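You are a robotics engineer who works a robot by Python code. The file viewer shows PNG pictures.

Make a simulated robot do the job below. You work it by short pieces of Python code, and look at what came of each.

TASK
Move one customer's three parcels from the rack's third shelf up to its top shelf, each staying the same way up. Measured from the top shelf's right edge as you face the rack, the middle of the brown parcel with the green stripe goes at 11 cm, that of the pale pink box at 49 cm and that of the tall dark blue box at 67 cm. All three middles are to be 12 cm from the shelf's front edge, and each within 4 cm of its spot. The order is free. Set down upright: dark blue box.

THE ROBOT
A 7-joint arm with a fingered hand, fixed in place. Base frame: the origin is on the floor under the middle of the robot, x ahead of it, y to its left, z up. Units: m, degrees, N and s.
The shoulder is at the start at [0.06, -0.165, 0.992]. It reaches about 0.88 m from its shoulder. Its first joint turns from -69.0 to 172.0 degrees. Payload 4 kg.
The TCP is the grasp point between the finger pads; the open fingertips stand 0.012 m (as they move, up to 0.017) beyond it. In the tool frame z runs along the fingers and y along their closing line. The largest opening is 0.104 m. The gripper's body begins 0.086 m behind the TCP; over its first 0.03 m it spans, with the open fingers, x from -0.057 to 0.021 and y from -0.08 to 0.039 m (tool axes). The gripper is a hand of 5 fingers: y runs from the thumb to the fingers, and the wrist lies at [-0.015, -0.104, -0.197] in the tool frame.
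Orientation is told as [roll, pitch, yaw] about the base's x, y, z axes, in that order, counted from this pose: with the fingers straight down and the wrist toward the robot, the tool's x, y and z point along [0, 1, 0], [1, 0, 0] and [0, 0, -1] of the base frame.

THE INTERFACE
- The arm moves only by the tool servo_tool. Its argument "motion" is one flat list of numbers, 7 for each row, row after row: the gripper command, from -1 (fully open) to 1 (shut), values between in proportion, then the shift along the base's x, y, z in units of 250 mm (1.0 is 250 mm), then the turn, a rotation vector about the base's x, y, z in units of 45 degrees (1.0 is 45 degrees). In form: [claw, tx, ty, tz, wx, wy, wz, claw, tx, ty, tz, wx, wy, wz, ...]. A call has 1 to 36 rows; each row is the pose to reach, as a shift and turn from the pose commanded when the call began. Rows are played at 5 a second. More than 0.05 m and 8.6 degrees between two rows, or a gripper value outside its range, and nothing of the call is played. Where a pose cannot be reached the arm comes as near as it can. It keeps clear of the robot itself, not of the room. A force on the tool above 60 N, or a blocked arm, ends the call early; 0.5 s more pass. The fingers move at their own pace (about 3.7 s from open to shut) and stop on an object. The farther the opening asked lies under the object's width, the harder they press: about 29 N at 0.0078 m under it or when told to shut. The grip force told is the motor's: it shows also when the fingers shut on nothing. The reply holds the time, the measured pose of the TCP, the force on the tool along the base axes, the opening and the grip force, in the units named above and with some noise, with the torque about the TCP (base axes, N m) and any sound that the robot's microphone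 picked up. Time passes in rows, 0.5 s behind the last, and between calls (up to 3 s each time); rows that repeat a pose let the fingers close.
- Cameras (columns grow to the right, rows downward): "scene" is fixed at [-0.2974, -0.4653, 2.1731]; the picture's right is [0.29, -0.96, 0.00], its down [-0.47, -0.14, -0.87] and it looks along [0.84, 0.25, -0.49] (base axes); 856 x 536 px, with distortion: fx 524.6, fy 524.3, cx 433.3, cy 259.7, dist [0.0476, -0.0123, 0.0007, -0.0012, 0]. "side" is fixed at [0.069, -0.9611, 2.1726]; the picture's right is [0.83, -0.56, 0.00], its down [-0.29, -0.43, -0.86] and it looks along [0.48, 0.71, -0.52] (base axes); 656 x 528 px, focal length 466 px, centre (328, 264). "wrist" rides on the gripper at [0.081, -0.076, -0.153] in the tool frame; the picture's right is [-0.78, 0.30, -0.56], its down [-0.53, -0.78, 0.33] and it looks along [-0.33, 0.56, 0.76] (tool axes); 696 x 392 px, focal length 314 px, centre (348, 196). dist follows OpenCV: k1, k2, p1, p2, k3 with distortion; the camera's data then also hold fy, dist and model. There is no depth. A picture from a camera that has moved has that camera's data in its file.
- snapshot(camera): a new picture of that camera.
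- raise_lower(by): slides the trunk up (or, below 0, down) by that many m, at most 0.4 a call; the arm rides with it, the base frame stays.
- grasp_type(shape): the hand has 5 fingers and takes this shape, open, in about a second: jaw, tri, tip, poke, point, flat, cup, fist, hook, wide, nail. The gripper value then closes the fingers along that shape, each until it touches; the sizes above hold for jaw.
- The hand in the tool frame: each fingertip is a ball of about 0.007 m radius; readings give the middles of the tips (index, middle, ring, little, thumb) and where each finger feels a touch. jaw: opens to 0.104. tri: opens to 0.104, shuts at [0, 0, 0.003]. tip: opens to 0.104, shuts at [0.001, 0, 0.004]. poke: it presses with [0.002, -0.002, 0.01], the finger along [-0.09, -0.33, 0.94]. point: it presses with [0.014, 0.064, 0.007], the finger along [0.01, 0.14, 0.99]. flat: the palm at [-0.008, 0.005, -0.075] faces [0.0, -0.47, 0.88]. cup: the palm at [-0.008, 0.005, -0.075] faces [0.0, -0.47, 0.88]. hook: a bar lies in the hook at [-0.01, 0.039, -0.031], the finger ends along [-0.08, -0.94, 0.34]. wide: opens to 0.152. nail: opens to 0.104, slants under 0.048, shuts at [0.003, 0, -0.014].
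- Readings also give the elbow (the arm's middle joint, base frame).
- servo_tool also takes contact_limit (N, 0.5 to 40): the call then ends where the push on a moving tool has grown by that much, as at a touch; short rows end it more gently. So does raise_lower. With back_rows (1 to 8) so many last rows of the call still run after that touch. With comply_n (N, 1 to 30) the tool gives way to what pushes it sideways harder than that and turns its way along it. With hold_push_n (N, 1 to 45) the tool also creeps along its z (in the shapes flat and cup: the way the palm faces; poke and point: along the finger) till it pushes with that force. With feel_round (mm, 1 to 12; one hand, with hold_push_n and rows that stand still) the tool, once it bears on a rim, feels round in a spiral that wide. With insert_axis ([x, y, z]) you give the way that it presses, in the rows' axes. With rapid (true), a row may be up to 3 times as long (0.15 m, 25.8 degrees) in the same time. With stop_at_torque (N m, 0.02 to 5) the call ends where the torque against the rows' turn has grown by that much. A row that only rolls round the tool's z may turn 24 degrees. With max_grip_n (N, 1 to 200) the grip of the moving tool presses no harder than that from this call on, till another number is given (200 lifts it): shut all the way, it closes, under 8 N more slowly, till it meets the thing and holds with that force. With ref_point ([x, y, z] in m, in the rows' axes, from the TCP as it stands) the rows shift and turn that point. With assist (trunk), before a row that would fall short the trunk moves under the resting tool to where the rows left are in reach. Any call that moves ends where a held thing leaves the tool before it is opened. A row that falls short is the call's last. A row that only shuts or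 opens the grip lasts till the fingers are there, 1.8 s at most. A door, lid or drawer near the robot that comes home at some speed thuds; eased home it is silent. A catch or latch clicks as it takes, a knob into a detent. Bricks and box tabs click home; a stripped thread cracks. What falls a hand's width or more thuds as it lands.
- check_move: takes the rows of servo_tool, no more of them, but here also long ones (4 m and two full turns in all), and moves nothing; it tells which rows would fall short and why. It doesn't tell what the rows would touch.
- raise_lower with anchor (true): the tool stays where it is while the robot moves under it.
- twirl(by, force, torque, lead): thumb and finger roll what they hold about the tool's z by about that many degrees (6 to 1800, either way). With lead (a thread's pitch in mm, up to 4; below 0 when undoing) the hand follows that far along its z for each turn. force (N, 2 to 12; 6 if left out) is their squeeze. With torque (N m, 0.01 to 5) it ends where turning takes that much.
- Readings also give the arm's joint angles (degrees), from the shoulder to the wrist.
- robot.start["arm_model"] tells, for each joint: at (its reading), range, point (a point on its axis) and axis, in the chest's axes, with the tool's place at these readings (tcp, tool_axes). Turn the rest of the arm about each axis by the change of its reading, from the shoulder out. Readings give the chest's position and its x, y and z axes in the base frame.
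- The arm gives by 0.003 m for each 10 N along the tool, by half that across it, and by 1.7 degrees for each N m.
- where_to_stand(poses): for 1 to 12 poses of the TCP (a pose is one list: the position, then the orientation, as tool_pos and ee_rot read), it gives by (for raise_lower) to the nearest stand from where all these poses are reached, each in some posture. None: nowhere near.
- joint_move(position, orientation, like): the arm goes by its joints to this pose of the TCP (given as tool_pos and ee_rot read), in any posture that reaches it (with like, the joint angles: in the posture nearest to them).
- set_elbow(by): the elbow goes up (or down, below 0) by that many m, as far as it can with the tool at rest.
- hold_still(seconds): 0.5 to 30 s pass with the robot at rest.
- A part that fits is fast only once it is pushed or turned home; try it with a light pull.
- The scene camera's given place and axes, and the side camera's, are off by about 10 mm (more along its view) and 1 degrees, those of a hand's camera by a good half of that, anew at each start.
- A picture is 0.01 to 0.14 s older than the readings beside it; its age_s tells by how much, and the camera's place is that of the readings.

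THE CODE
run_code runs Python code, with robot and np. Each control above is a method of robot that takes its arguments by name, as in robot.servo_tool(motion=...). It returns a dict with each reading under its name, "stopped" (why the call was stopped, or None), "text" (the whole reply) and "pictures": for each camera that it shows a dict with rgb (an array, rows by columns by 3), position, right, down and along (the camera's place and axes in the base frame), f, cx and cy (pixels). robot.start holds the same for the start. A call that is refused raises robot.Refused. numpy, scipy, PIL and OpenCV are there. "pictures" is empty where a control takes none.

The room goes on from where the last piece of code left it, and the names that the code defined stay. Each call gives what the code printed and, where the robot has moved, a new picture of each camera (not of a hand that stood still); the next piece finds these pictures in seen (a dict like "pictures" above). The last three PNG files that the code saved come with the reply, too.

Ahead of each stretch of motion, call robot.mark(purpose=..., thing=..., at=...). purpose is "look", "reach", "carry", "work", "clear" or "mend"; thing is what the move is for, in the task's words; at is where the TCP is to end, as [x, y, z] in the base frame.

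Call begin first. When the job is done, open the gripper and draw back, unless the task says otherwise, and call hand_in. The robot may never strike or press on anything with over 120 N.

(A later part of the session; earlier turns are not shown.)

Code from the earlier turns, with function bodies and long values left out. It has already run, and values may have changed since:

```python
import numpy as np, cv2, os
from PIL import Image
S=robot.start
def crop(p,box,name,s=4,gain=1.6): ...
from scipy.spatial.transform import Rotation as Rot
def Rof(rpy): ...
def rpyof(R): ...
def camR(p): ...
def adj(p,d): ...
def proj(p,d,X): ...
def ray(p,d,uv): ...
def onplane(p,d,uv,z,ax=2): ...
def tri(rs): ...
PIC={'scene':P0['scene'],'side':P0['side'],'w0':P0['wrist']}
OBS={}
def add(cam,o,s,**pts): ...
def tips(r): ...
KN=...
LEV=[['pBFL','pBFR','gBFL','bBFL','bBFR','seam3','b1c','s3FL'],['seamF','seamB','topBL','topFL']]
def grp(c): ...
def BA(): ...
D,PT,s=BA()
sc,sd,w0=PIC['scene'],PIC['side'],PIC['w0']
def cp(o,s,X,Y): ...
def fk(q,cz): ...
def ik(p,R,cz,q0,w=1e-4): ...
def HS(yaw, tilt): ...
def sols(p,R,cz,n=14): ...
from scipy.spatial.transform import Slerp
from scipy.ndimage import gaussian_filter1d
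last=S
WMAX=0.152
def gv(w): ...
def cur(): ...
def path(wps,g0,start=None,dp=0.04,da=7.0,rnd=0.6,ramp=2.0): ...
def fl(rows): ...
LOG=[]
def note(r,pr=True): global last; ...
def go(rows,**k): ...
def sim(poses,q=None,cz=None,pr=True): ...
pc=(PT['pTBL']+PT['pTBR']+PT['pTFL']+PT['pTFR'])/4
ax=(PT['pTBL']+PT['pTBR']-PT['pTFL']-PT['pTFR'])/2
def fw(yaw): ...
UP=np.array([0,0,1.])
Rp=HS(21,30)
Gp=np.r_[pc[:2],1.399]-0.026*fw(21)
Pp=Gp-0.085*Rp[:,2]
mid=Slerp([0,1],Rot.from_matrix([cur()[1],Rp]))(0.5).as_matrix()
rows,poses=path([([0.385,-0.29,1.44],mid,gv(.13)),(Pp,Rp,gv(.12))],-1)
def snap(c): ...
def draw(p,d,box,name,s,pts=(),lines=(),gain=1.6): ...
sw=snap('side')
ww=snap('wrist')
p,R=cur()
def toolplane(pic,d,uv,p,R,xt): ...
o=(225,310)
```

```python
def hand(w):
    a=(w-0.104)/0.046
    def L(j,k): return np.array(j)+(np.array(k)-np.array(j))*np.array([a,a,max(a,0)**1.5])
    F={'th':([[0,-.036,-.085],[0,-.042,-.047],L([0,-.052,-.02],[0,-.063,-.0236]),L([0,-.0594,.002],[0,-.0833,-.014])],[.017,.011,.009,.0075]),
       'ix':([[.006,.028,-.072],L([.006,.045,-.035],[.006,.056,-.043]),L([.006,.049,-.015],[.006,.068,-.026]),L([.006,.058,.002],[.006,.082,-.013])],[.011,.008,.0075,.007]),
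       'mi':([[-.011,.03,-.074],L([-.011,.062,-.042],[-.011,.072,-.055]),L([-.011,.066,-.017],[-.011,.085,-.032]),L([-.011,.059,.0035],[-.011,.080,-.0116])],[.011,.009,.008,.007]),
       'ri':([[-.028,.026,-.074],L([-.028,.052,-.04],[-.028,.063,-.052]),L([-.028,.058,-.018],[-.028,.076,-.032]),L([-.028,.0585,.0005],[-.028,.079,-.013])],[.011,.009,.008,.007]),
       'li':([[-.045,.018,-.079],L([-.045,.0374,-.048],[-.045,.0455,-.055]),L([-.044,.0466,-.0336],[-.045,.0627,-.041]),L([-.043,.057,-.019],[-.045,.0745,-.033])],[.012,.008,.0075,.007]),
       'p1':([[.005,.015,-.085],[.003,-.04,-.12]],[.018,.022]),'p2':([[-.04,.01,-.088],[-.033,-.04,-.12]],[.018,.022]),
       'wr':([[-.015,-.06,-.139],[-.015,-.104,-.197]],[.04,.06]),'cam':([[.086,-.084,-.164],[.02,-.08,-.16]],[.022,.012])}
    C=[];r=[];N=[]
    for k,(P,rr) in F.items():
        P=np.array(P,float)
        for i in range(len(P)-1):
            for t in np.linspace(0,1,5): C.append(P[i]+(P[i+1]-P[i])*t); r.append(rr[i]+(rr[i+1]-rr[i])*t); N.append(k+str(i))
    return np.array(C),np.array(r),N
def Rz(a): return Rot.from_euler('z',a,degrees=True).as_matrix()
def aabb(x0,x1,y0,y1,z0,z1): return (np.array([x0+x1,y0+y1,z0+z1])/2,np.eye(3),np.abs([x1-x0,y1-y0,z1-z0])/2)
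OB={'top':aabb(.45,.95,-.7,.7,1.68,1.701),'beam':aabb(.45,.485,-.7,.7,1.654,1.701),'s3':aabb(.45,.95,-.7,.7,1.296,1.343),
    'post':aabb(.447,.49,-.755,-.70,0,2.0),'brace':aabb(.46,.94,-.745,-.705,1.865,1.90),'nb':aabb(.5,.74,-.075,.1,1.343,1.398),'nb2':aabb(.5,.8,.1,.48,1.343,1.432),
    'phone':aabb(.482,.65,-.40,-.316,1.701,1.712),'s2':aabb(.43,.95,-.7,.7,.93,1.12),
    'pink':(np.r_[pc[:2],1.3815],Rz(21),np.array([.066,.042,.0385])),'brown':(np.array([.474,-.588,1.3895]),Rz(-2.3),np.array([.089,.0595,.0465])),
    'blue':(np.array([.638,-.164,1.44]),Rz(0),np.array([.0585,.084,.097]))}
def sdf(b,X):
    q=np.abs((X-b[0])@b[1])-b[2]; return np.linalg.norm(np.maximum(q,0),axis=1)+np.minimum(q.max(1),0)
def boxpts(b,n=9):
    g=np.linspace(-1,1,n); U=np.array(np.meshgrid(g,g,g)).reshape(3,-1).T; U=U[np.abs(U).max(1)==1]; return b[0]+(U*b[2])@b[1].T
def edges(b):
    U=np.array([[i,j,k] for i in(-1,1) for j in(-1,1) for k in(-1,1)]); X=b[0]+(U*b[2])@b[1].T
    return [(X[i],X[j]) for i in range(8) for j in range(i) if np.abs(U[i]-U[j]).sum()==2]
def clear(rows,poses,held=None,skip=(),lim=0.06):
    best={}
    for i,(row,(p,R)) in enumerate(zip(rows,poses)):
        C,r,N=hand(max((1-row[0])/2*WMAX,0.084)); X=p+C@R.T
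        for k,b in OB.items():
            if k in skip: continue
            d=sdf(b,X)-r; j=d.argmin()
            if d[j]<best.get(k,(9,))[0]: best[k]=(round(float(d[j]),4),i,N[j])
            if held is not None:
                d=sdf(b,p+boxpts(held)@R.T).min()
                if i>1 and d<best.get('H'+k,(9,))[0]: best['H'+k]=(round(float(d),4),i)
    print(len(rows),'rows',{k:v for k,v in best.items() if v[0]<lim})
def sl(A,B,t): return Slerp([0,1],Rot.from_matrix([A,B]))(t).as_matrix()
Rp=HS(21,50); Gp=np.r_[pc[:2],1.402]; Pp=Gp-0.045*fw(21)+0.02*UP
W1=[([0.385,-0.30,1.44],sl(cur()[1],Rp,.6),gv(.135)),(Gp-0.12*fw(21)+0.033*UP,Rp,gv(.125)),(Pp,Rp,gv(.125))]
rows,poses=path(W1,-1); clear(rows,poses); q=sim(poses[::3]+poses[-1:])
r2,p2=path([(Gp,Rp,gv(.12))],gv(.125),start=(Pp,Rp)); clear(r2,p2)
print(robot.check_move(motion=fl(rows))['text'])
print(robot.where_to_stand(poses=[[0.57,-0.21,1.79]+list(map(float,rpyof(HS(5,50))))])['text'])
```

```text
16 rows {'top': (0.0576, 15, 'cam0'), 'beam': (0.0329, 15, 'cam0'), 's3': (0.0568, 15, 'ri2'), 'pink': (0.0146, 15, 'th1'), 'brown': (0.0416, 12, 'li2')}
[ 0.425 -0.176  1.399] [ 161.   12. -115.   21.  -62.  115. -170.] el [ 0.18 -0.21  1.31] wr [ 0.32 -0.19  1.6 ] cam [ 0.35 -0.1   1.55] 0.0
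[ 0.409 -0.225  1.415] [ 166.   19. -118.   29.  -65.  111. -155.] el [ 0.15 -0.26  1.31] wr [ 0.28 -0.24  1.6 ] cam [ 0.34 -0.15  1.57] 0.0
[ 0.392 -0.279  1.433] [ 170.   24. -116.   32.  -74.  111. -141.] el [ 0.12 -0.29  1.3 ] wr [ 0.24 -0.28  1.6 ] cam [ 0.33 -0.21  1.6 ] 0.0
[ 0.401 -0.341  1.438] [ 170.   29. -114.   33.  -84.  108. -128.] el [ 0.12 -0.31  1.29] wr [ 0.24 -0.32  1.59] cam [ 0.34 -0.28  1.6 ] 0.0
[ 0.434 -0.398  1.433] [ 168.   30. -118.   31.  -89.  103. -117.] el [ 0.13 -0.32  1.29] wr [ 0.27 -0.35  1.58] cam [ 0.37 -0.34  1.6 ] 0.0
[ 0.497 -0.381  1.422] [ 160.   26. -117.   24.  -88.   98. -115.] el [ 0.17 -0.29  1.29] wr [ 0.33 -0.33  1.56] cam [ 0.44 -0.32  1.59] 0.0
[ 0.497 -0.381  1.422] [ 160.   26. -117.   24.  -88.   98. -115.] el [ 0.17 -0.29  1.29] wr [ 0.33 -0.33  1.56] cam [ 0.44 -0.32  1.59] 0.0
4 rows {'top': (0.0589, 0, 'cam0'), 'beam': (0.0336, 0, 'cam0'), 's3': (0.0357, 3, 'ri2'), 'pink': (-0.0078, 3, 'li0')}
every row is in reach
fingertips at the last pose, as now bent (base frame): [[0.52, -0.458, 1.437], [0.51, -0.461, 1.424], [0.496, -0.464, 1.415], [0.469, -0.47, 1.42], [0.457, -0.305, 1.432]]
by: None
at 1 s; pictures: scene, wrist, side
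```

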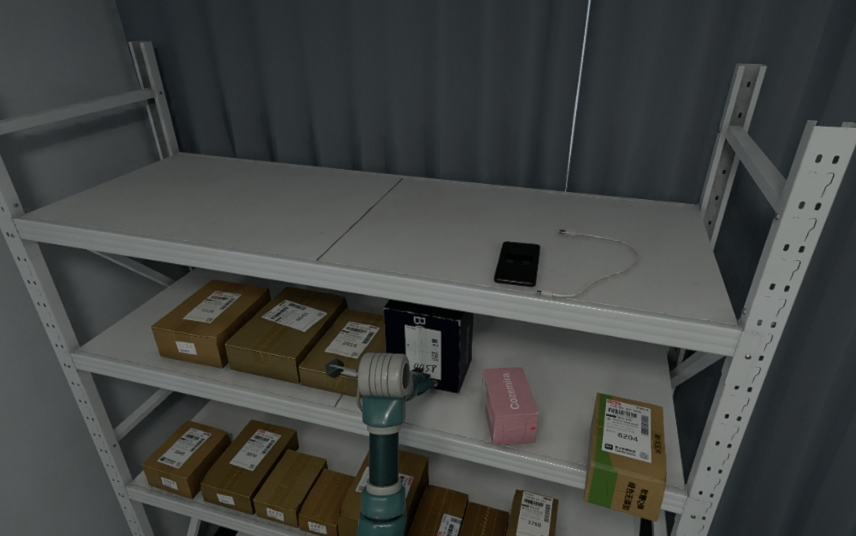

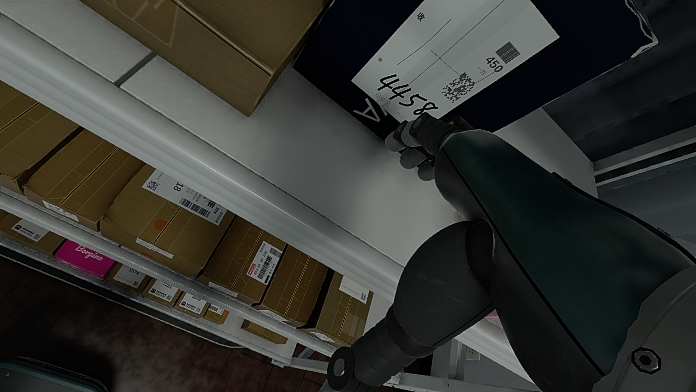

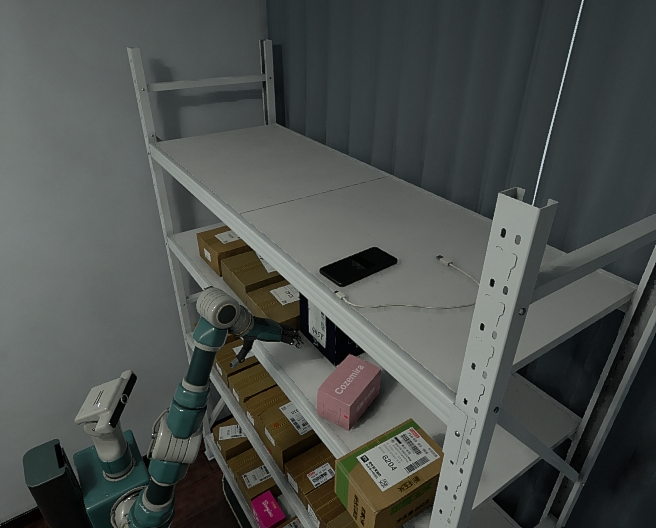

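```python
def wts(*PR): return robot.where_to_stand(poses=[[float(x) for x in np.r_[p,rpyof(R)]] for p,R in PR])['text']
for phi in (20,30,40,50,60):
  for yaw in (0,21,40):
    R=HS(yaw,phi); p=np.array([0.555,-0.21,1.775]); w=p+R@[-.015,-.104,-.197]
    q,e=ik(p,R,1.40,np.array([150,30,-110,40,-88,90,-110.]))
    print(phi,yaw,round(np.linalg.norm(w-[.06,-.164,1.415]),3),q.round(0),round(e,4),wts((p,R)))
for phi in (20,30,40,50,60):
  for back in (0,.01,.02,.03,.04):
    s=''
    for dep in (.012,.018,.024):
        R=HS(21,phi); G=np.r_[pc[:2],1.42-dep]-back*fw(21); C,r,N=hand(.125); d=sdf(OB['pink'],G+C@R.T)-r; s+=f' | {dep} {d.min():.4f} {N[d.argmin()]}'
    print(phi,back,s)
```

```text
20 0 0.517 [ 158.   31. -111.   81. -111.   97.  -37.] 0.0 by: 0.4
20 21 0.5 [ 156.   42. -104.   86. -106.   83.  -50.] 0.0 by: 0.4
20 40 0.508 [ 154.   50. -101.   83.  -94.   70.  -68.] 0.0 by: 0.4
30 0 0.55 [ 158.   26. -113.   71. -103.  100.  -47.] 0.0 by: 0.4
30 21 0.533 [ 158.   37. -108.   76.  -98.   87.  -61.] 0.0 by: 0.4
30 40 0.539 [ 154.   44. -102.   74.  -89.   78.  -78.] 0.0 by: 0.4
40 0 0.584 [ 157.   20. -116.   58.  -97.  103.  -59.] 0.0 by: 0.4
40 21 0.566 [ 157.   31. -109.   65.  -93.   93.  -72.] 0.0 by: 0.4
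40 40 0.569 [ 155.   37. -104.   64.  -84.   85.  -88.] 0.0 by: 0.4
50 0 0.618 [ 155.   13. -120.   42.  -91.  107.  -72.] 0.0 by: None
50 21 0.599 [ 155.   24. -109.   51.  -91.  100.  -84.] 0.0 by: 0.4
50 40 0.599 [ 153.   30. -101.   52.  -86.   94.  -99.] 0.0 by: 0.4
60 0 0.651 [ 147.   -3. -136.    7.  -80.  112.  -97.] 0.0017 by: None
60 21 0.632 [ 153.   14. -113.   33.  -89.  106.  -98.] 0.0 by: None
60 40 0.627 [ 153.   21. -107.   37.  -83.  100. -111.] 0.0 by: None
20 0  | 0.012 -0.0105 ri0 | 0.018 -0.0112 th0 | 0.024 -0.0154 th0
20 0.01  | 0.012 -0.0069 th0 | 0.018 -0.0112 th0 | 0.024 -0.0140 th0
20 0.02  | 0.012 -0.0069 th0 | 0.018 -0.0110 th0 | 0.024 -0.0110 th0
20 0.03  | 0.012 -0.0058 th1 | 0.018 -0.0062 th1 | 0.024 -0.0062 th1
20 0.04  | 0.012 -0.0004 th1 | 0.018 -0.0004 th1 | 0.024 -0.0004 th1
30 0  | 0.012 -0.0105 ri0 | 0.018 -0.0105 ri0 | 0.024 -0.0110 th0
30 0.01  | 0.012 -0.0018 ri0 | 0.018 -0.0061 th1 | 0.024 -0.0110 th0
30 0.02  | 0.012 -0.0014 th1 | 0.018 -0.0061 th1 | 0.024 -0.0110 th0
30 0.03  | 0.012 -0.0014 th1 | 0.018 -0.0061 th1 | 0.024 -0.0067 th1
30 0.04  | 0.012 -0.0003 th1 | 0.018 -0.0017 th1 | 0.024 -0.0017 th1
40 0  | 0.012 -0.0067 li0 | 0.018 -0.0105 ri0 | 0.024 -0.0105 ri0
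40 0.01  | 0.012 -0.0021 ri0 | 0.018 -0.0029 ri0 | 0.024 -0.0062 th1
40 0.02  | 0.012 0.0024 th1 | 0.018 -0.0016 th1 | 0.024 -0.0062 th1
40 0.03  | 0.012 0.0024 th1 | 0.018 -0.0016 th1 | 0.024 -0.0062 th1
40 0.04  | 0.012 0.0024 th1 | 0.018 -0.0015 th1 | 0.024 -0.0039 th1
50 0  | 0.012 -0.0073 li0 | 0.018 -0.0073 li0 | 0.024 -0.0073 li0
50 0.01  | 0.012 0.0003 li1 | 0.018 -0.0015 ri0 | 0.024 -0.0055 ri0
50 0.02  | 0.012 0.0050 ri0 | 0.018 0.0010 th1 | 0.024 -0.0025 th1
50 0.03  | 0.012 0.0050 th1 | 0.018 0.0010 th1 | 0.024 -0.0025 th1
50 0.04  | 0.012 0.0050 th1 | 0.018 0.0010 th1 | 0.024 -0.0025 th1
60 0  | 0.012 -0.0015 li1 | 0.018 -0.0056 li1 | 0.024 -0.0089 li0
60 0.01  | 0.012 -0.0002 li1 | 0.018 -0.0013 li1 | 0.024 -0.0013 li1
60 0.02  | 0.012 0.0069 th1 | 0.018 0.0032 th1 | 0.024 -0.0007 th1
60 0.03  | 0.012 0.0069 th1 | 0.018 0.0032 th1 | 0.024 -0.0007 th1
60 0.04  | 0.012 0.0069 th1 | 0.018 0.0032 th1 | 0.024 -0.0007 th1
at 1 s; pictures: scene, wrist, side
```

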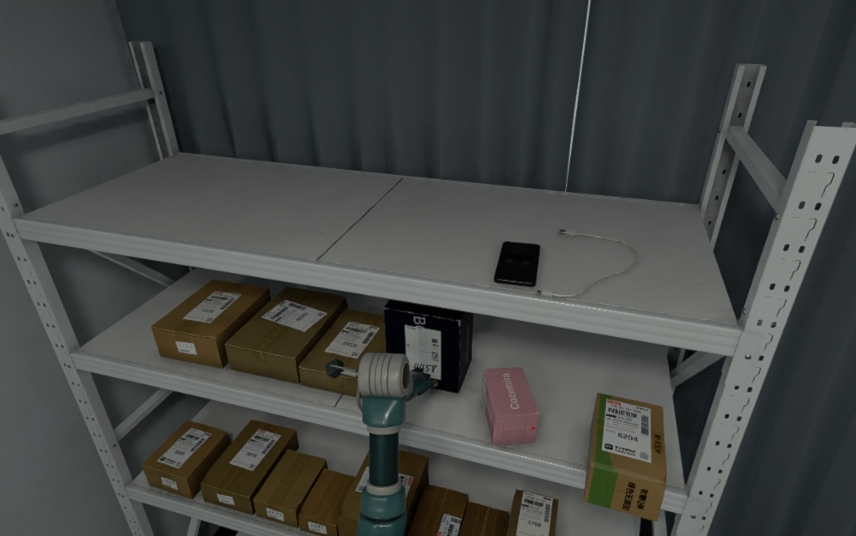

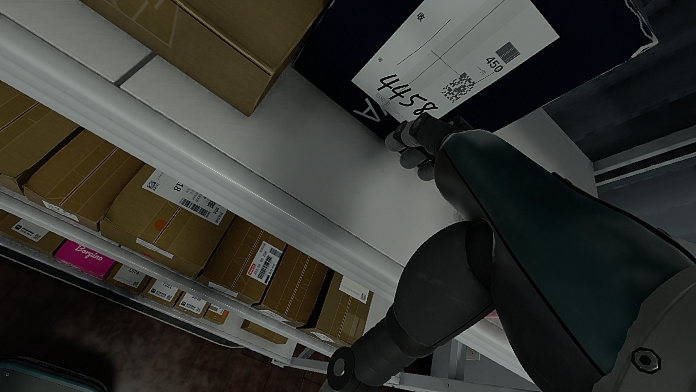

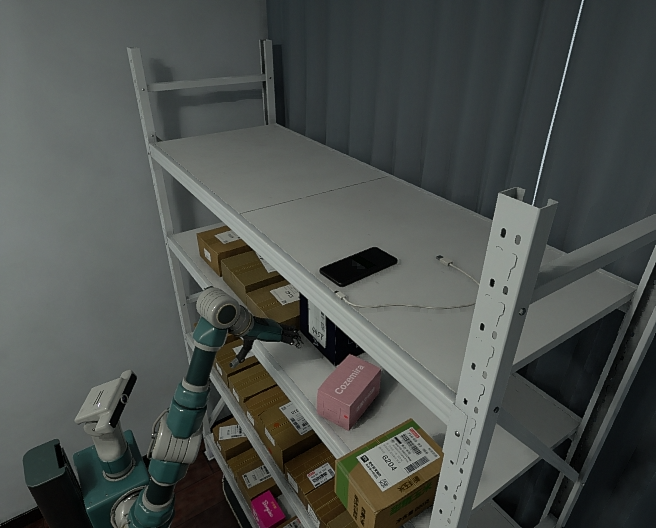

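```python
Rp=HS(21,55); Gp=np.r_[pc[:2],1.407]-0.018*fw(21); Pp=Gp-0.035*fw(21)+0.018*UP
W1=[([0.385,-0.30,1.44],sl(cur()[1],Rp,.6),gv(.135)),(Gp-0.10*fw(21)+0.03*UP,Rp,gv(.12)),(Pp,Rp,gv(.12))]
rows,poses=path(W1,-1); clear(rows,poses)
t=robot.check_move(motion=fl(rows))['text']; print(t)
if t.startswith('every'):
    robot.mark(purpose="reach",thing="pale pink box",at=[float(x) for x in Gp])
    go(rows)
    w1=snap('wrist'); sd1=snap('side'); sc1=snap('scene'); L1=last
    draw(w1,D[2],(0,0,696,392),'a.png',2,tips(last),edges(OB['pink'])+edges(OB['blue']),2)
    draw(sd1,D[1],(260,320,400,460),'b.png',7,tips(last),edges(OB['pink']))
    draw(sc1,D[0],(430,340,570,470),'c.png',7,tips(last),edges(OB['pink']))
```

```text
15 rows {'top': (0.0504, 14, 'cam0'), 'beam': (0.025, 14, 'cam0'), 'pink': (0.016, 14, 'th2'), 'brown': (0.0459, 11, 'li2')}
would fall short: row 13, 14, 15 (row 13: the arm is stretched; short by 0.009 m and 1.0 degrees; the last pose is in reach with the trunk moved by 0.1 m; with assist the robot looks for a place from which the rows are in reach)
fingertips at the last pose, as now bent (base frame): [[0.514, -0.46, 1.441], [0.502, -0.464, 1.428], [0.488, -0.467, 1.42], [0.462, -0.473, 1.428], [0.45, -0.308, 1.436]]
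at 1 s; pictures: scene, wrist, side
```

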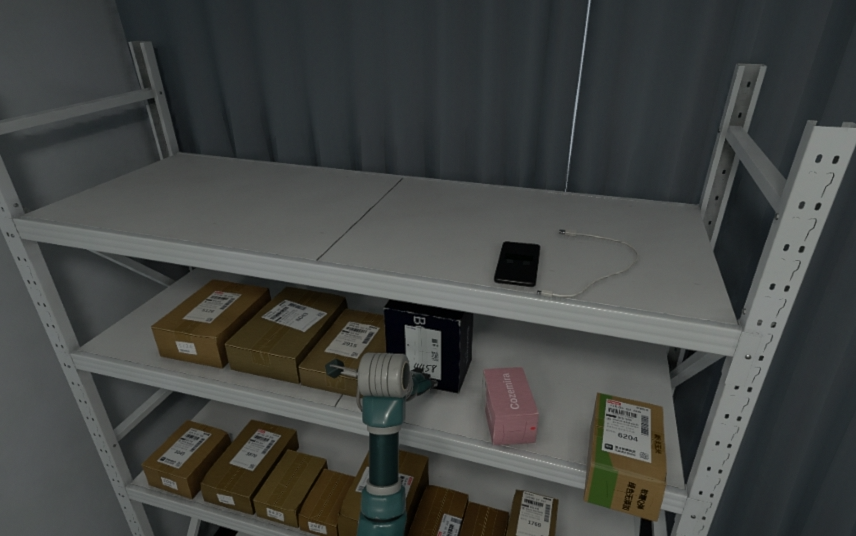

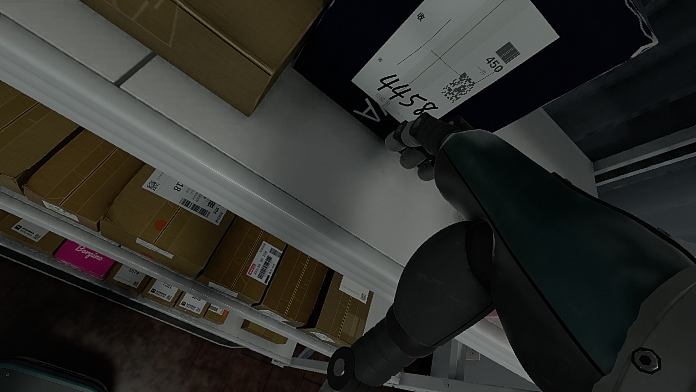

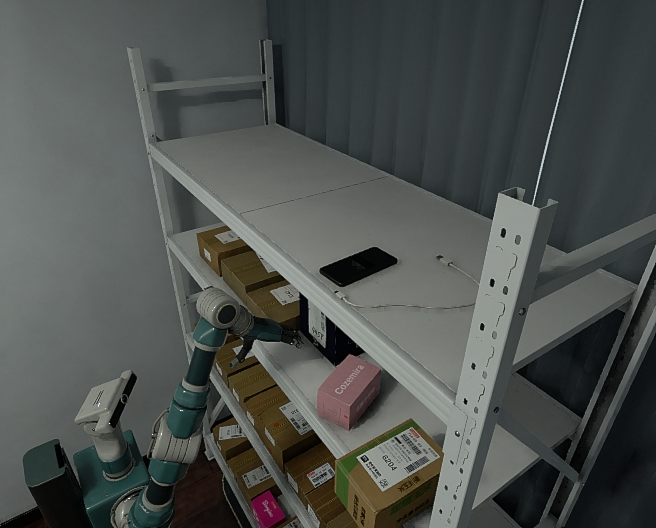

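```python
robot.mark(purpose="reach",thing="pale pink box",at=[float(x) for x in Gp])
note(robot.raise_lower(by=0.045),False); print(last['tool_pos'],last['chest position'])
rows,poses=path(W1,-1); clear(rows,poses)
t=robot.check_move(motion=fl(rows))['text']; print(t)
if t.startswith('every'):
    go(rows)
    w1=snap('wrist'); sd1=snap('side'); sc1=snap('scene'); L1=last
    draw(w1,D[2],(0,0,696,392),'a.png',2,tips(last),edges(OB['pink'])+edges(OB['blue']),2)
    draw(sd1,D[1],(260,320,400,460),'b.png',7,tips(last),edges(OB['pink']))
    draw(sc1,D[0],(430,340,570,470),'c.png',7,tips(last),edges(OB['pink']))
```

```text
[0.4254, -0.1717, 1.4412] [0.0025, -0.0014, 1.0371]
15 rows {'top': (0.0504, 14, 'cam0'), 'beam': (0.025, 14, 'cam0'), 'pink': (0.016, 14, 'th2'), 'brown': (0.0459, 11, 'li2')}
every row is in reach
fingertips at the last pose, as now bent (base frame): [[0.515, -0.46, 1.442], [0.503, -0.465, 1.431], [0.488, -0.472, 1.425], [0.462, -0.473, 1.431], [0.451, -0.307, 1.439]]
time: 6.2
tool_pos: [0.4879, -0.3811, 1.4262]
ee_rot: [35.0, 0.1, -69.2]
contact_force: [-0.4, 0.2, -0.1]
torque: [0.01, -0.01, -0.02]
grip_width: 0.1206
grip_force: 0.0
shape: wide
fingertips: [[0.0056, 0.067, -0.0025], [-0.0109, 0.0676, -0.0008], [-0.0269, 0.0679, -0.004], [-0.0439, 0.0643, -0.0248], [0.0004, -0.067, -0.0027]]
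joint angles: [161.2, 34.4, -111.2, 43.4, -95.4, 103.9, -107.3]
elbow: [0.1621, -0.3431, 1.3096]
joints allow a turn about the tool's z of: [20.0, -70.0]
trunk travel left (down, up): [-0.532, 0.378]
chest position: [0.0021, -0.0025, 1.0377]
chest axes: [[1.0, 0.0001, -0.0014], [-0.0001, 1.0, 0.003], [0.0014, -0.003, 1.0]]
at 6 s; pictures: scene, wrist, side, a.png, b.png, c.png
```

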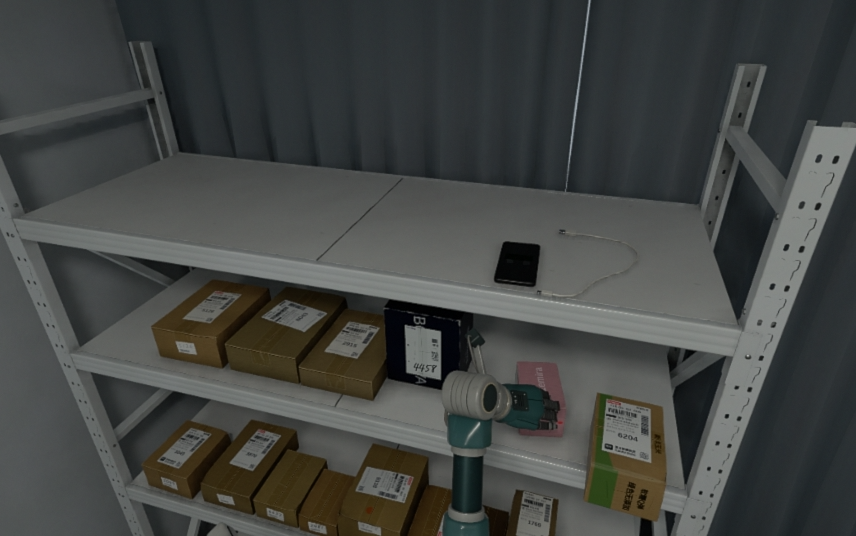

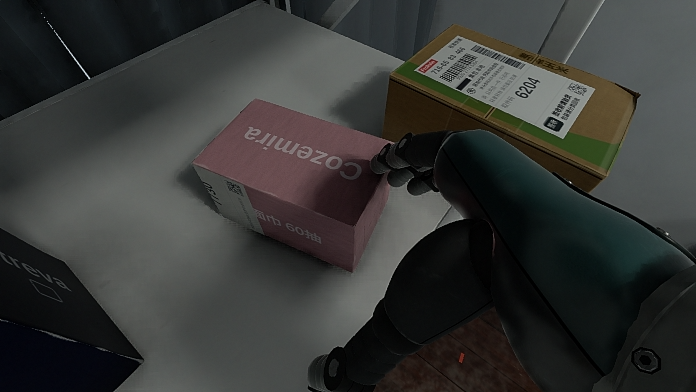

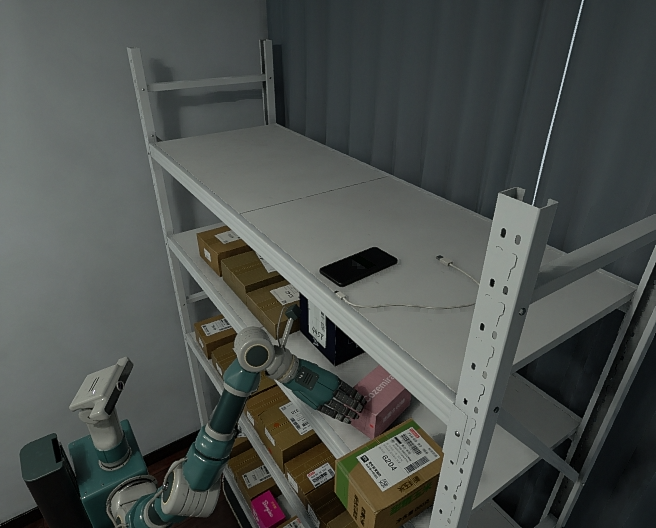

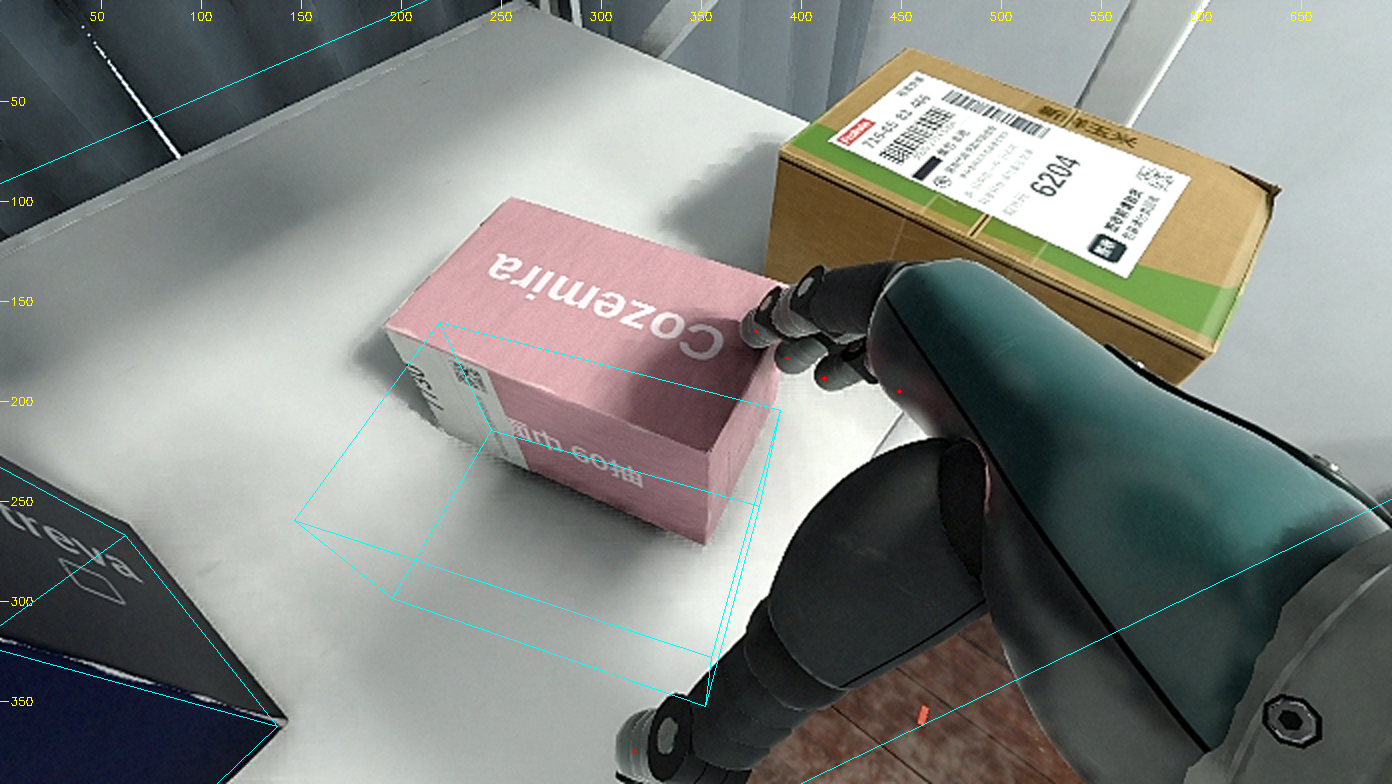

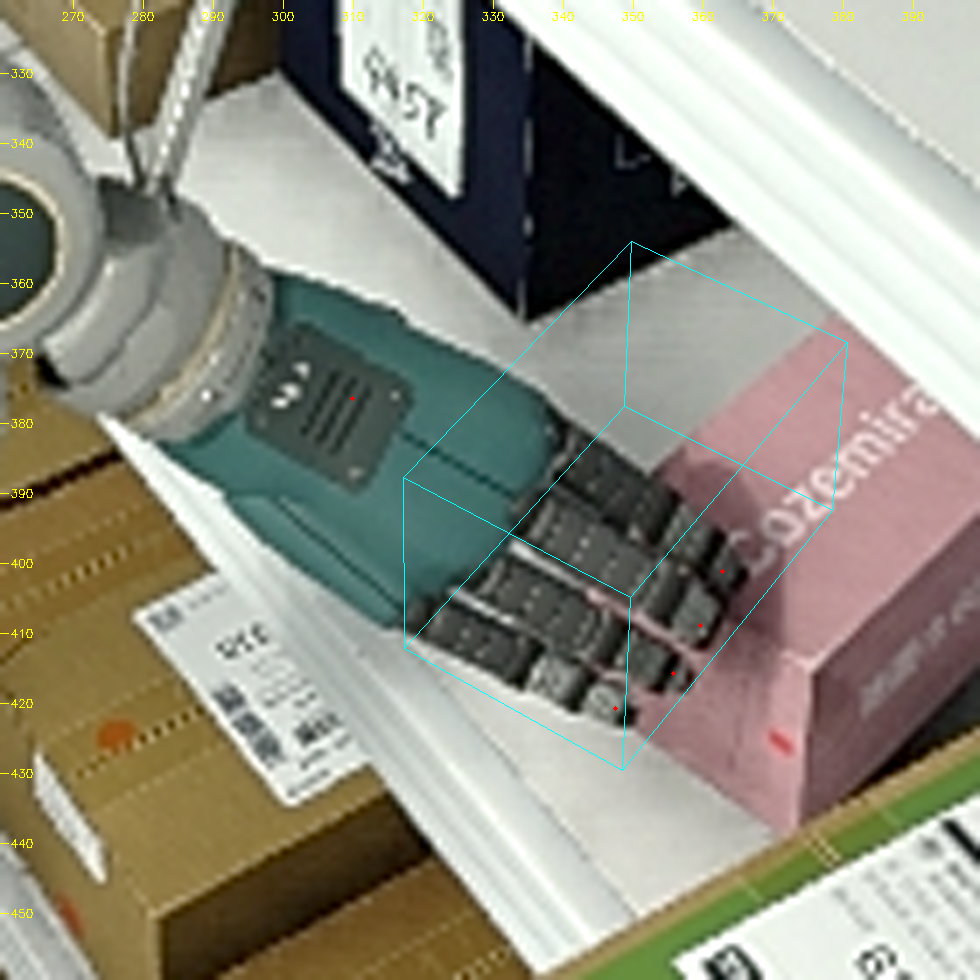

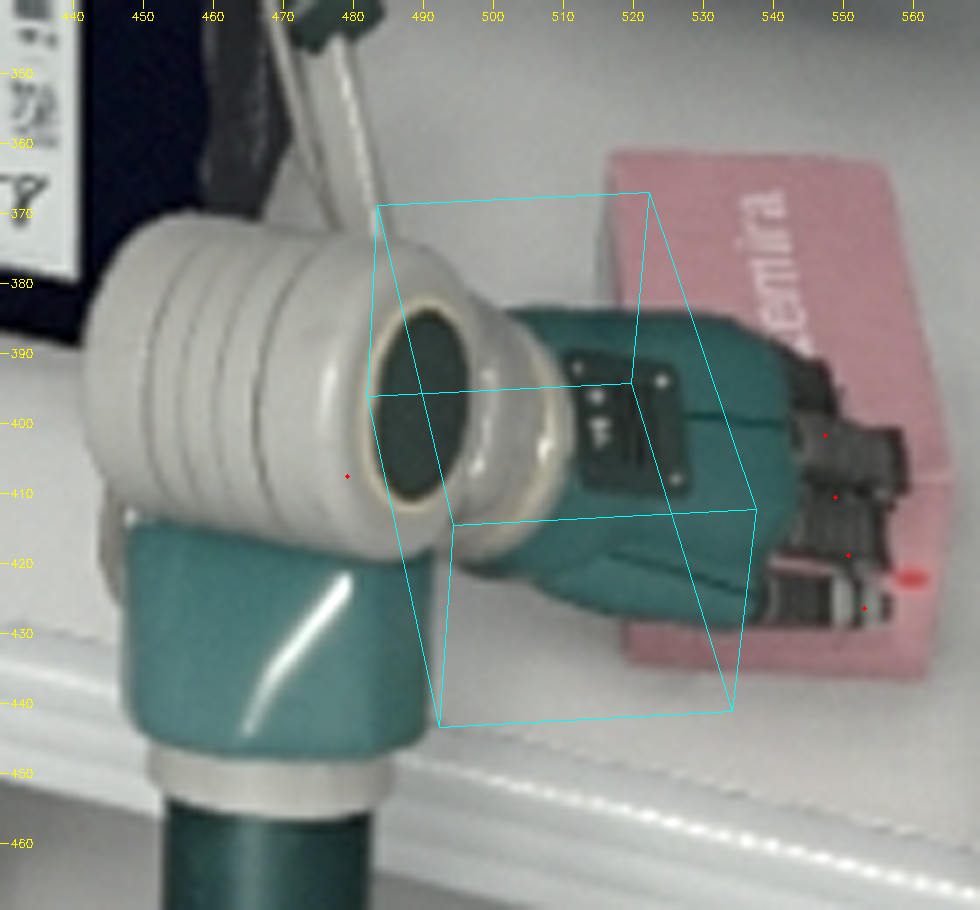

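```python
PIC.update(w1=w1,side1=sd1,scene1=sc1)
add('w1',(0,0),2,qTBL=(386,326),qTBR=(511,197),qTFL=(710,451),qBFL=(706,544),bBFR=(287,721),bBBR=(129,523),gTBL=(779,152),gTBR=(906,47),gTFL=(1215,351),gTFR=(1279,189),gl1=(829,142),gl2=(914,71),gl3=(1191,175),gl4=(1129,278))
add('scene1',(430,340),7,qTBL=(610,151),qTBR=(884,161),qTFR=(953,474),qBFL=(627,665),qBFR=(926,679),qdot=(911,579))
add('side1',(260,320),7,qTFR=(808,666),qdot=(781,742),bBFR=(525,323))
add('scene',(360,270),4,gTBR=(1211,547),bBBR=(447,362))
LEV[0]+=['qBFL','bBBR']
T1=tips(L1)
KN+=[('w1',T1[0],(379,165.5),2),('w1',T1[1],(394.5,179),2),('w1',T1[2],(415,188),2)]
D,PT,s=BA(); print(D,s.cost)
for k,X in PT.items():
    if k[0] in 'qgbs': print(k,X,[ (proj(PIC[c],D[grp(c)],X)[0]-uv).round(1) for c,uv in OBS[k].items()])
qc=(PT['qTBL']+PT['qTBR']+PT['qTFL']+PT['qTFR'])/4
ax=(PT['qTBL']+PT['qTBR']-PT['qTFL']-PT['qTFR'])/2; ay=(PT['qTBL']-PT['qTBR']+PT['qTFL']-PT['qTFR'])/2
qy=np.degrees(np.arctan2(ax[1],ax[0])); print(qc,np.linalg.norm(ax),np.linalg.norm(ay),qy)
oldpink=OB['pink']
OB['pink']=(np.r_[qc[:2],1.3815],Rz(qy),np.array([.066,.042,.0385]))
print(T1,sdf(OB['pink'],T1)-.007)
for row,(p,R) in zip(rows,poses):
    C,r,N=hand((1-row[0])/2*WMAX); X=p+C@R.T; d=sdf(oldpink,X)-r; d2=sdf(OB['pink'],X)-r; print(p,round(d.min(),3),N[d.argmin()],round(d2.min(),3))
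w1b=snap('wrist')
draw(w1b,D[2],(0,0,696,392),'a.png',2,tips(last),edges(OB['pink'])+edges(OB['brown']),2)
```

```text
[[-0.0025 -0.0018  0.0113 -0.0118  0.0075 -0.0018]
 [ 0.0025 -0.0007 -0.0115 -0.0044 -0.0033  0.0037]
 [-0.0055  0.0007 -0.002   0.0012  0.0011 -0.005 ]] 22.211260146155908
gTBL [ 0.5663 -0.5344  1.4338] [array([-0.3,  0.1]), array([0.2, 0.1]), array([ 0.3, -0.4])]
gTFR [ 0.3838 -0.6464  1.4344] [array([-0.3,  0.2]), array([0.2, 0. ]), array([ 0.2, -0.7])]
gTFL [ 0.3849 -0.5282  1.4357] [array([ 0.6, -0.2]), array([-0.3, -0.1]), array([-0.2,  0.9])]
gBFL [ 0.3853 -0.5291  1.3412] [array([ 0.1, -0.1]), array([-0.2, -0. ])]
gl1 [ 0.5522 -0.5521  1.4358] [array([0.1, 0.4]), array([-0.1, -0.2]), array([-0.5, -0.5])]
gl2 [ 0.5486 -0.6316  1.4366] [array([-0.4,  0.5]), array([ 0.5, -0.3]), array([ 0.8, -0.2])]
gl3 [ 0.4163 -0.6256  1.4374] [array([ 0. , -0.3]), array([-0.1,  0.2]), array([0.1, 0.4])]
gl4 [ 0.4192 -0.5463  1.4363] [array([ 0.2, -0.2]), array([-0.5,  0.2]), array([-0.5, -0.2])]
bTFR [ 0.581  -0.2477  1.538 ] [array([ 0., -0.]), array([0. , 0.1])]
bBFR [ 0.5806 -0.2488  1.343 ] [array([0.3, 0.4]), array([-0. ,  0.1]), array([-1.2, -0. ]), array([-0.,  0.])]
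blTR [ 0.5826 -0.2075  1.5027] [array([0. , 0.1]), array([ 0. , -0.1])]
blBR [ 0.5809 -0.2072  1.3711] [array([-0.2, -0.3]), array([0. , 0.4]), array([0.1, 0.2])]
bBFL [ 0.5804 -0.0786  1.3431] [array([0.1, 0.1]), array([-0.3,  0. ])]
blBL [ 0.5799 -0.126   1.3724] [array([ 0. , -0.1]), array([-0. ,  0.1])]
seam3 [ 0.4664 -0.0009  1.3414] [array([0.1, 0.1]), array([-0.2, -0.2])]
bolt [ 0.4476 -0.7216  1.6618] [array([0. , 0.2]), array([ 0. , -0.2])]
seamF [0.4676 0.0002 1.7023] [array([-0.2,  0.1]), array([ 0.1, -0.1])]
seamB [0.9377 0.0015 1.7014] [array([-0.2,  0.1]), array([ 0.1, -0.3])]
s3FL [0.4506 0.701  1.3416] [array([0.1, 0.2]), array([-0. , -0.6])]
b1a [0.5006 0.4823 1.4318] [array([-0. , -0.1]), array([-0. ,  0.2])]
b1b [0.5095 0.3125 1.4307] [array([-0. , -0.1]), array([-0. ,  0.2])]
b1c [0.5052 0.3109 1.3431] [array([-0.1, -0. ]), array([0.2, 0.2])]
b2a [0.5071 0.2891 1.4185] [array([-0. , -0.1]), array([-0. ,  0.1])]
b2b [0.5069 0.1081 1.4176] [array([0., 0.]), array([ 0., -0.])]
b3a [0.5051 0.1009 1.3966] [array([-0.1, -0.3]), array([-0.1,  0.4])]
qTBL [ 0.6332 -0.3663  1.4185] [array([-0.1, -0.4]), array([-0.1,  0.2])]
qTBR [ 0.6538 -0.4488  1.4185] [array([-0.1, -0.2]), array([-0. ,  0.1])]
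qBFL [ 0.5008 -0.3976  1.3422] [array([0. , 0.1]), array([ 0., -0.])]
bBBR [ 0.7033 -0.2501  1.3418] [array([0.8, 0.8]), array([ 0. , -0.8])]
gTBR [ 0.5648 -0.6551  1.434 ] [array([0.2, 0.5]), array([ 0.1, -0.2])]
qTFR [ 0.5201 -0.4799  1.4212] [array([0. , 0.2]), array([ 0.1, -0.2])]
qdot [ 0.5183 -0.4726  1.3815] [array([-0., -0.]), array([-0.,  0.])]
Traceback (most recent call last):
  File "code15", line 13, in <module>
    qc=(PT['qTBL']+PT['qTBR']+PT['qTFL']+PT['qTFR'])/4
                              ~~^^^^^^^^
KeyError: 'qTFL'
at 6 s; pictures: none, as the robot has not moved
```

```python
PT['qTFL']=onplane(w1,D[2],OBS['qTFL']['w1'],1.4195)
qc=(PT['qTBL']+PT['qTBR']+PT['qTFL']+PT['qTFR'])/4
ax=(PT['qTBL']+PT['qTBR']-PT['qTFL']-PT['qTFR'])/2; ay=(PT['qTBL']-PT['qTBR']+PT['qTFL']-PT['qTFR'])/2
qy=np.degrees(np.arctan2(ax[1],ax[0])); print(PT['qTFL'],qc,np.linalg.norm(ax),np.linalg.norm(ay),qy)
oldpink=OB['pink']
OB['pink']=(np.r_[qc[:2],1.381],Rz(qy),np.array([.0675,.0425,.0388]))
OB['brown']=(np.array([.475,-.591,1.3887]),Rz(-2),np.array([.0905,.0597,.0467]))
OB['blue']=(np.array([.641,-.164,1.44]),Rz(0),np.array([.0605,.085,.098]))
print(T1,sdf(OB['pink'],T1)-.007)
for row,(p,R) in zip(rows,poses):
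    C,r,N=hand((1-row[0])/2*WMAX); X=p+C@R.T; d=sdf(oldpink,X)-r; d2=sdf(OB['pink'],X)-r; print(p,round(d.min(),3),N[d.argmin()],round(d2.min(),3))
w1b=snap('wrist')
draw(w1b,D[2],(0,0,696,392),'a.png',2,tips(last),edges(OB['pink'])+edges(OB['brown']),2)
```

```text
[ 0.5022 -0.3985  1.4195] [ 0.5773 -0.4234  1.4194] 0.136108602143791 0.08416431106898177 13.436106951013915
[[ 0.5146 -0.4426  1.4313]
 [ 0.5031 -0.4476  1.4205]
 [ 0.4893 -0.4532  1.4139]
 [ 0.4638 -0.459   1.4212]
 [ 0.463  -0.3189  1.4288]] [0.0045 0.0033 0.0181 0.0442 0.0813]
[ 0.4239 -0.1765  1.4412] 0.11 li2 0.172
[ 0.4194 -0.1907  1.441 ] 0.096 li2 0.154
[ 0.4134 -0.2097  1.4408] 0.078 li2 0.132
[ 0.4075 -0.2286  1.4407] 0.062 ri2 0.113
[ 0.4015 -0.2475  1.4405] 0.045 ri2 0.099
[ 0.3956 -0.2665  1.4403] 0.032 ri2 0.087
[ 0.3901 -0.2856  1.4401] 0.03 mi2 0.081
[ 0.3896 -0.3061  1.4398] 0.031 ix2 0.073
[ 0.397  -0.3291  1.4392] 0.034 ix2 0.059
[ 0.4067 -0.3527  1.4385] 0.037 ix2 0.054
[ 0.4165 -0.3762  1.4378] 0.04 ix2 0.055
[ 0.4295 -0.3951  1.4364] 0.041 ix2 0.051
[ 0.4552 -0.3955  1.4317] 0.027 ix2 0.029
[ 0.4808 -0.3867  1.4267] 0.017 th2 0.005
[ 0.4896 -0.3834  1.425 ] 0.016 th2 0.002
at 6 s; pictures: a.png
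```

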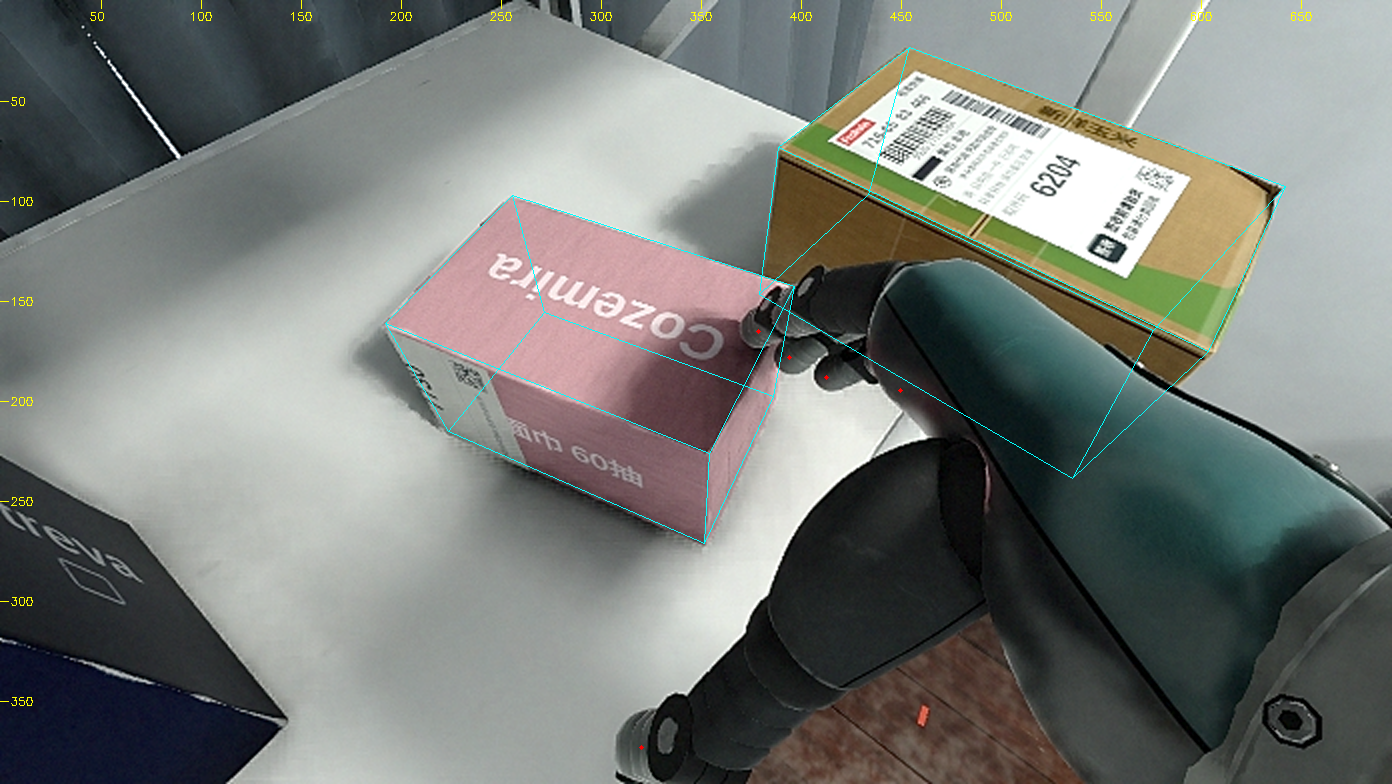

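```python
Rp=HS(qy,55); Gp=np.r_[qc[:2],1.4065]-0.018*fw(qy); Pp=Gp-0.03*fw(qy)+0.016*UP
robot.mark(purpose="reach",thing="pale pink box",at=[float(x) for x in Gp])
note(robot.raise_lower(by=0.09,anchor=True),False); print(last['tool_pos'],last['chest position'],last['stopped'],last['joint angles'])
W2=[([0.492,-0.435,1.436],Rp,gv(.12)),(Pp,Rp,gv(.12))]
rows,poses=path(W2,gv(.12),dp=0.025); clear(rows,poses)
t=robot.check_move(motion=fl(rows))['text']; print(t)
if t.startswith('every'):
    go(rows)
    w2=snap('wrist'); sd2=snap('side'); L2=last
    draw(w2,D[2],(0,0,696,392),'a.png',2,tips(last),edges(OB['pink'])+edges(OB['brown']),2)
```

```text
[0.4884, -0.3817, 1.4262] [0.0014, -0.0038, 1.1268] None [162.9, 50.5, -113.2, 73.9, -95.6, 102.1, -91.6]
6 rows {'top': (0.0412, 2, 'cam0'), 'beam': (0.0152, 2, 'cam0'), 's3': (0.0583, 5, 'ri2'), 'pink': (0.0045, 0, 'mi2'), 'brown': (0.0149, 4, 'mi1')}
every row is in reach
fingertips at the last pose, as now bent (base frame): [[0.55, -0.498, 1.428], [0.537, -0.501, 1.418], [0.522, -0.506, 1.412], [0.496, -0.509, 1.418], [0.513, -0.369, 1.425]]
time: 9.8
tool_pos: [0.5303, -0.4332, 1.4229]
ee_rot: [34.7, -0.1, -76.4]
contact_force: [1.0, -0.1, 0.1]
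torque: [-0.03, 0.01, 0.01]
grip_width: 0.1206
grip_force: 0.2
shape: wide
fingertips: [[0.0056, 0.067, -0.0025], [-0.0109, 0.0676, -0.0008], [-0.0269, 0.0679, -0.004], [-0.0439, 0.0643, -0.0248], [0.0004, -0.067, -0.0027]]
joint angles: [157.4, 47.1, -115.0, 62.1, -100.6, 98.3, -94.1]
elbow: [0.16, -0.4032, 1.3492]
joints allow a turn about the tool's z of: [40.0, -70.0]
trunk travel left (down, up): [-0.622, 0.288]
chest position: [0.0016, -0.0037, 1.1267]
chest axes: [[1.0, 0.0, -0.0016], [0.0, 1.0, 0.0035], [0.0016, -0.0035, 1.0]]
at 10 s; pictures: scene, wrist, side, a.png
```

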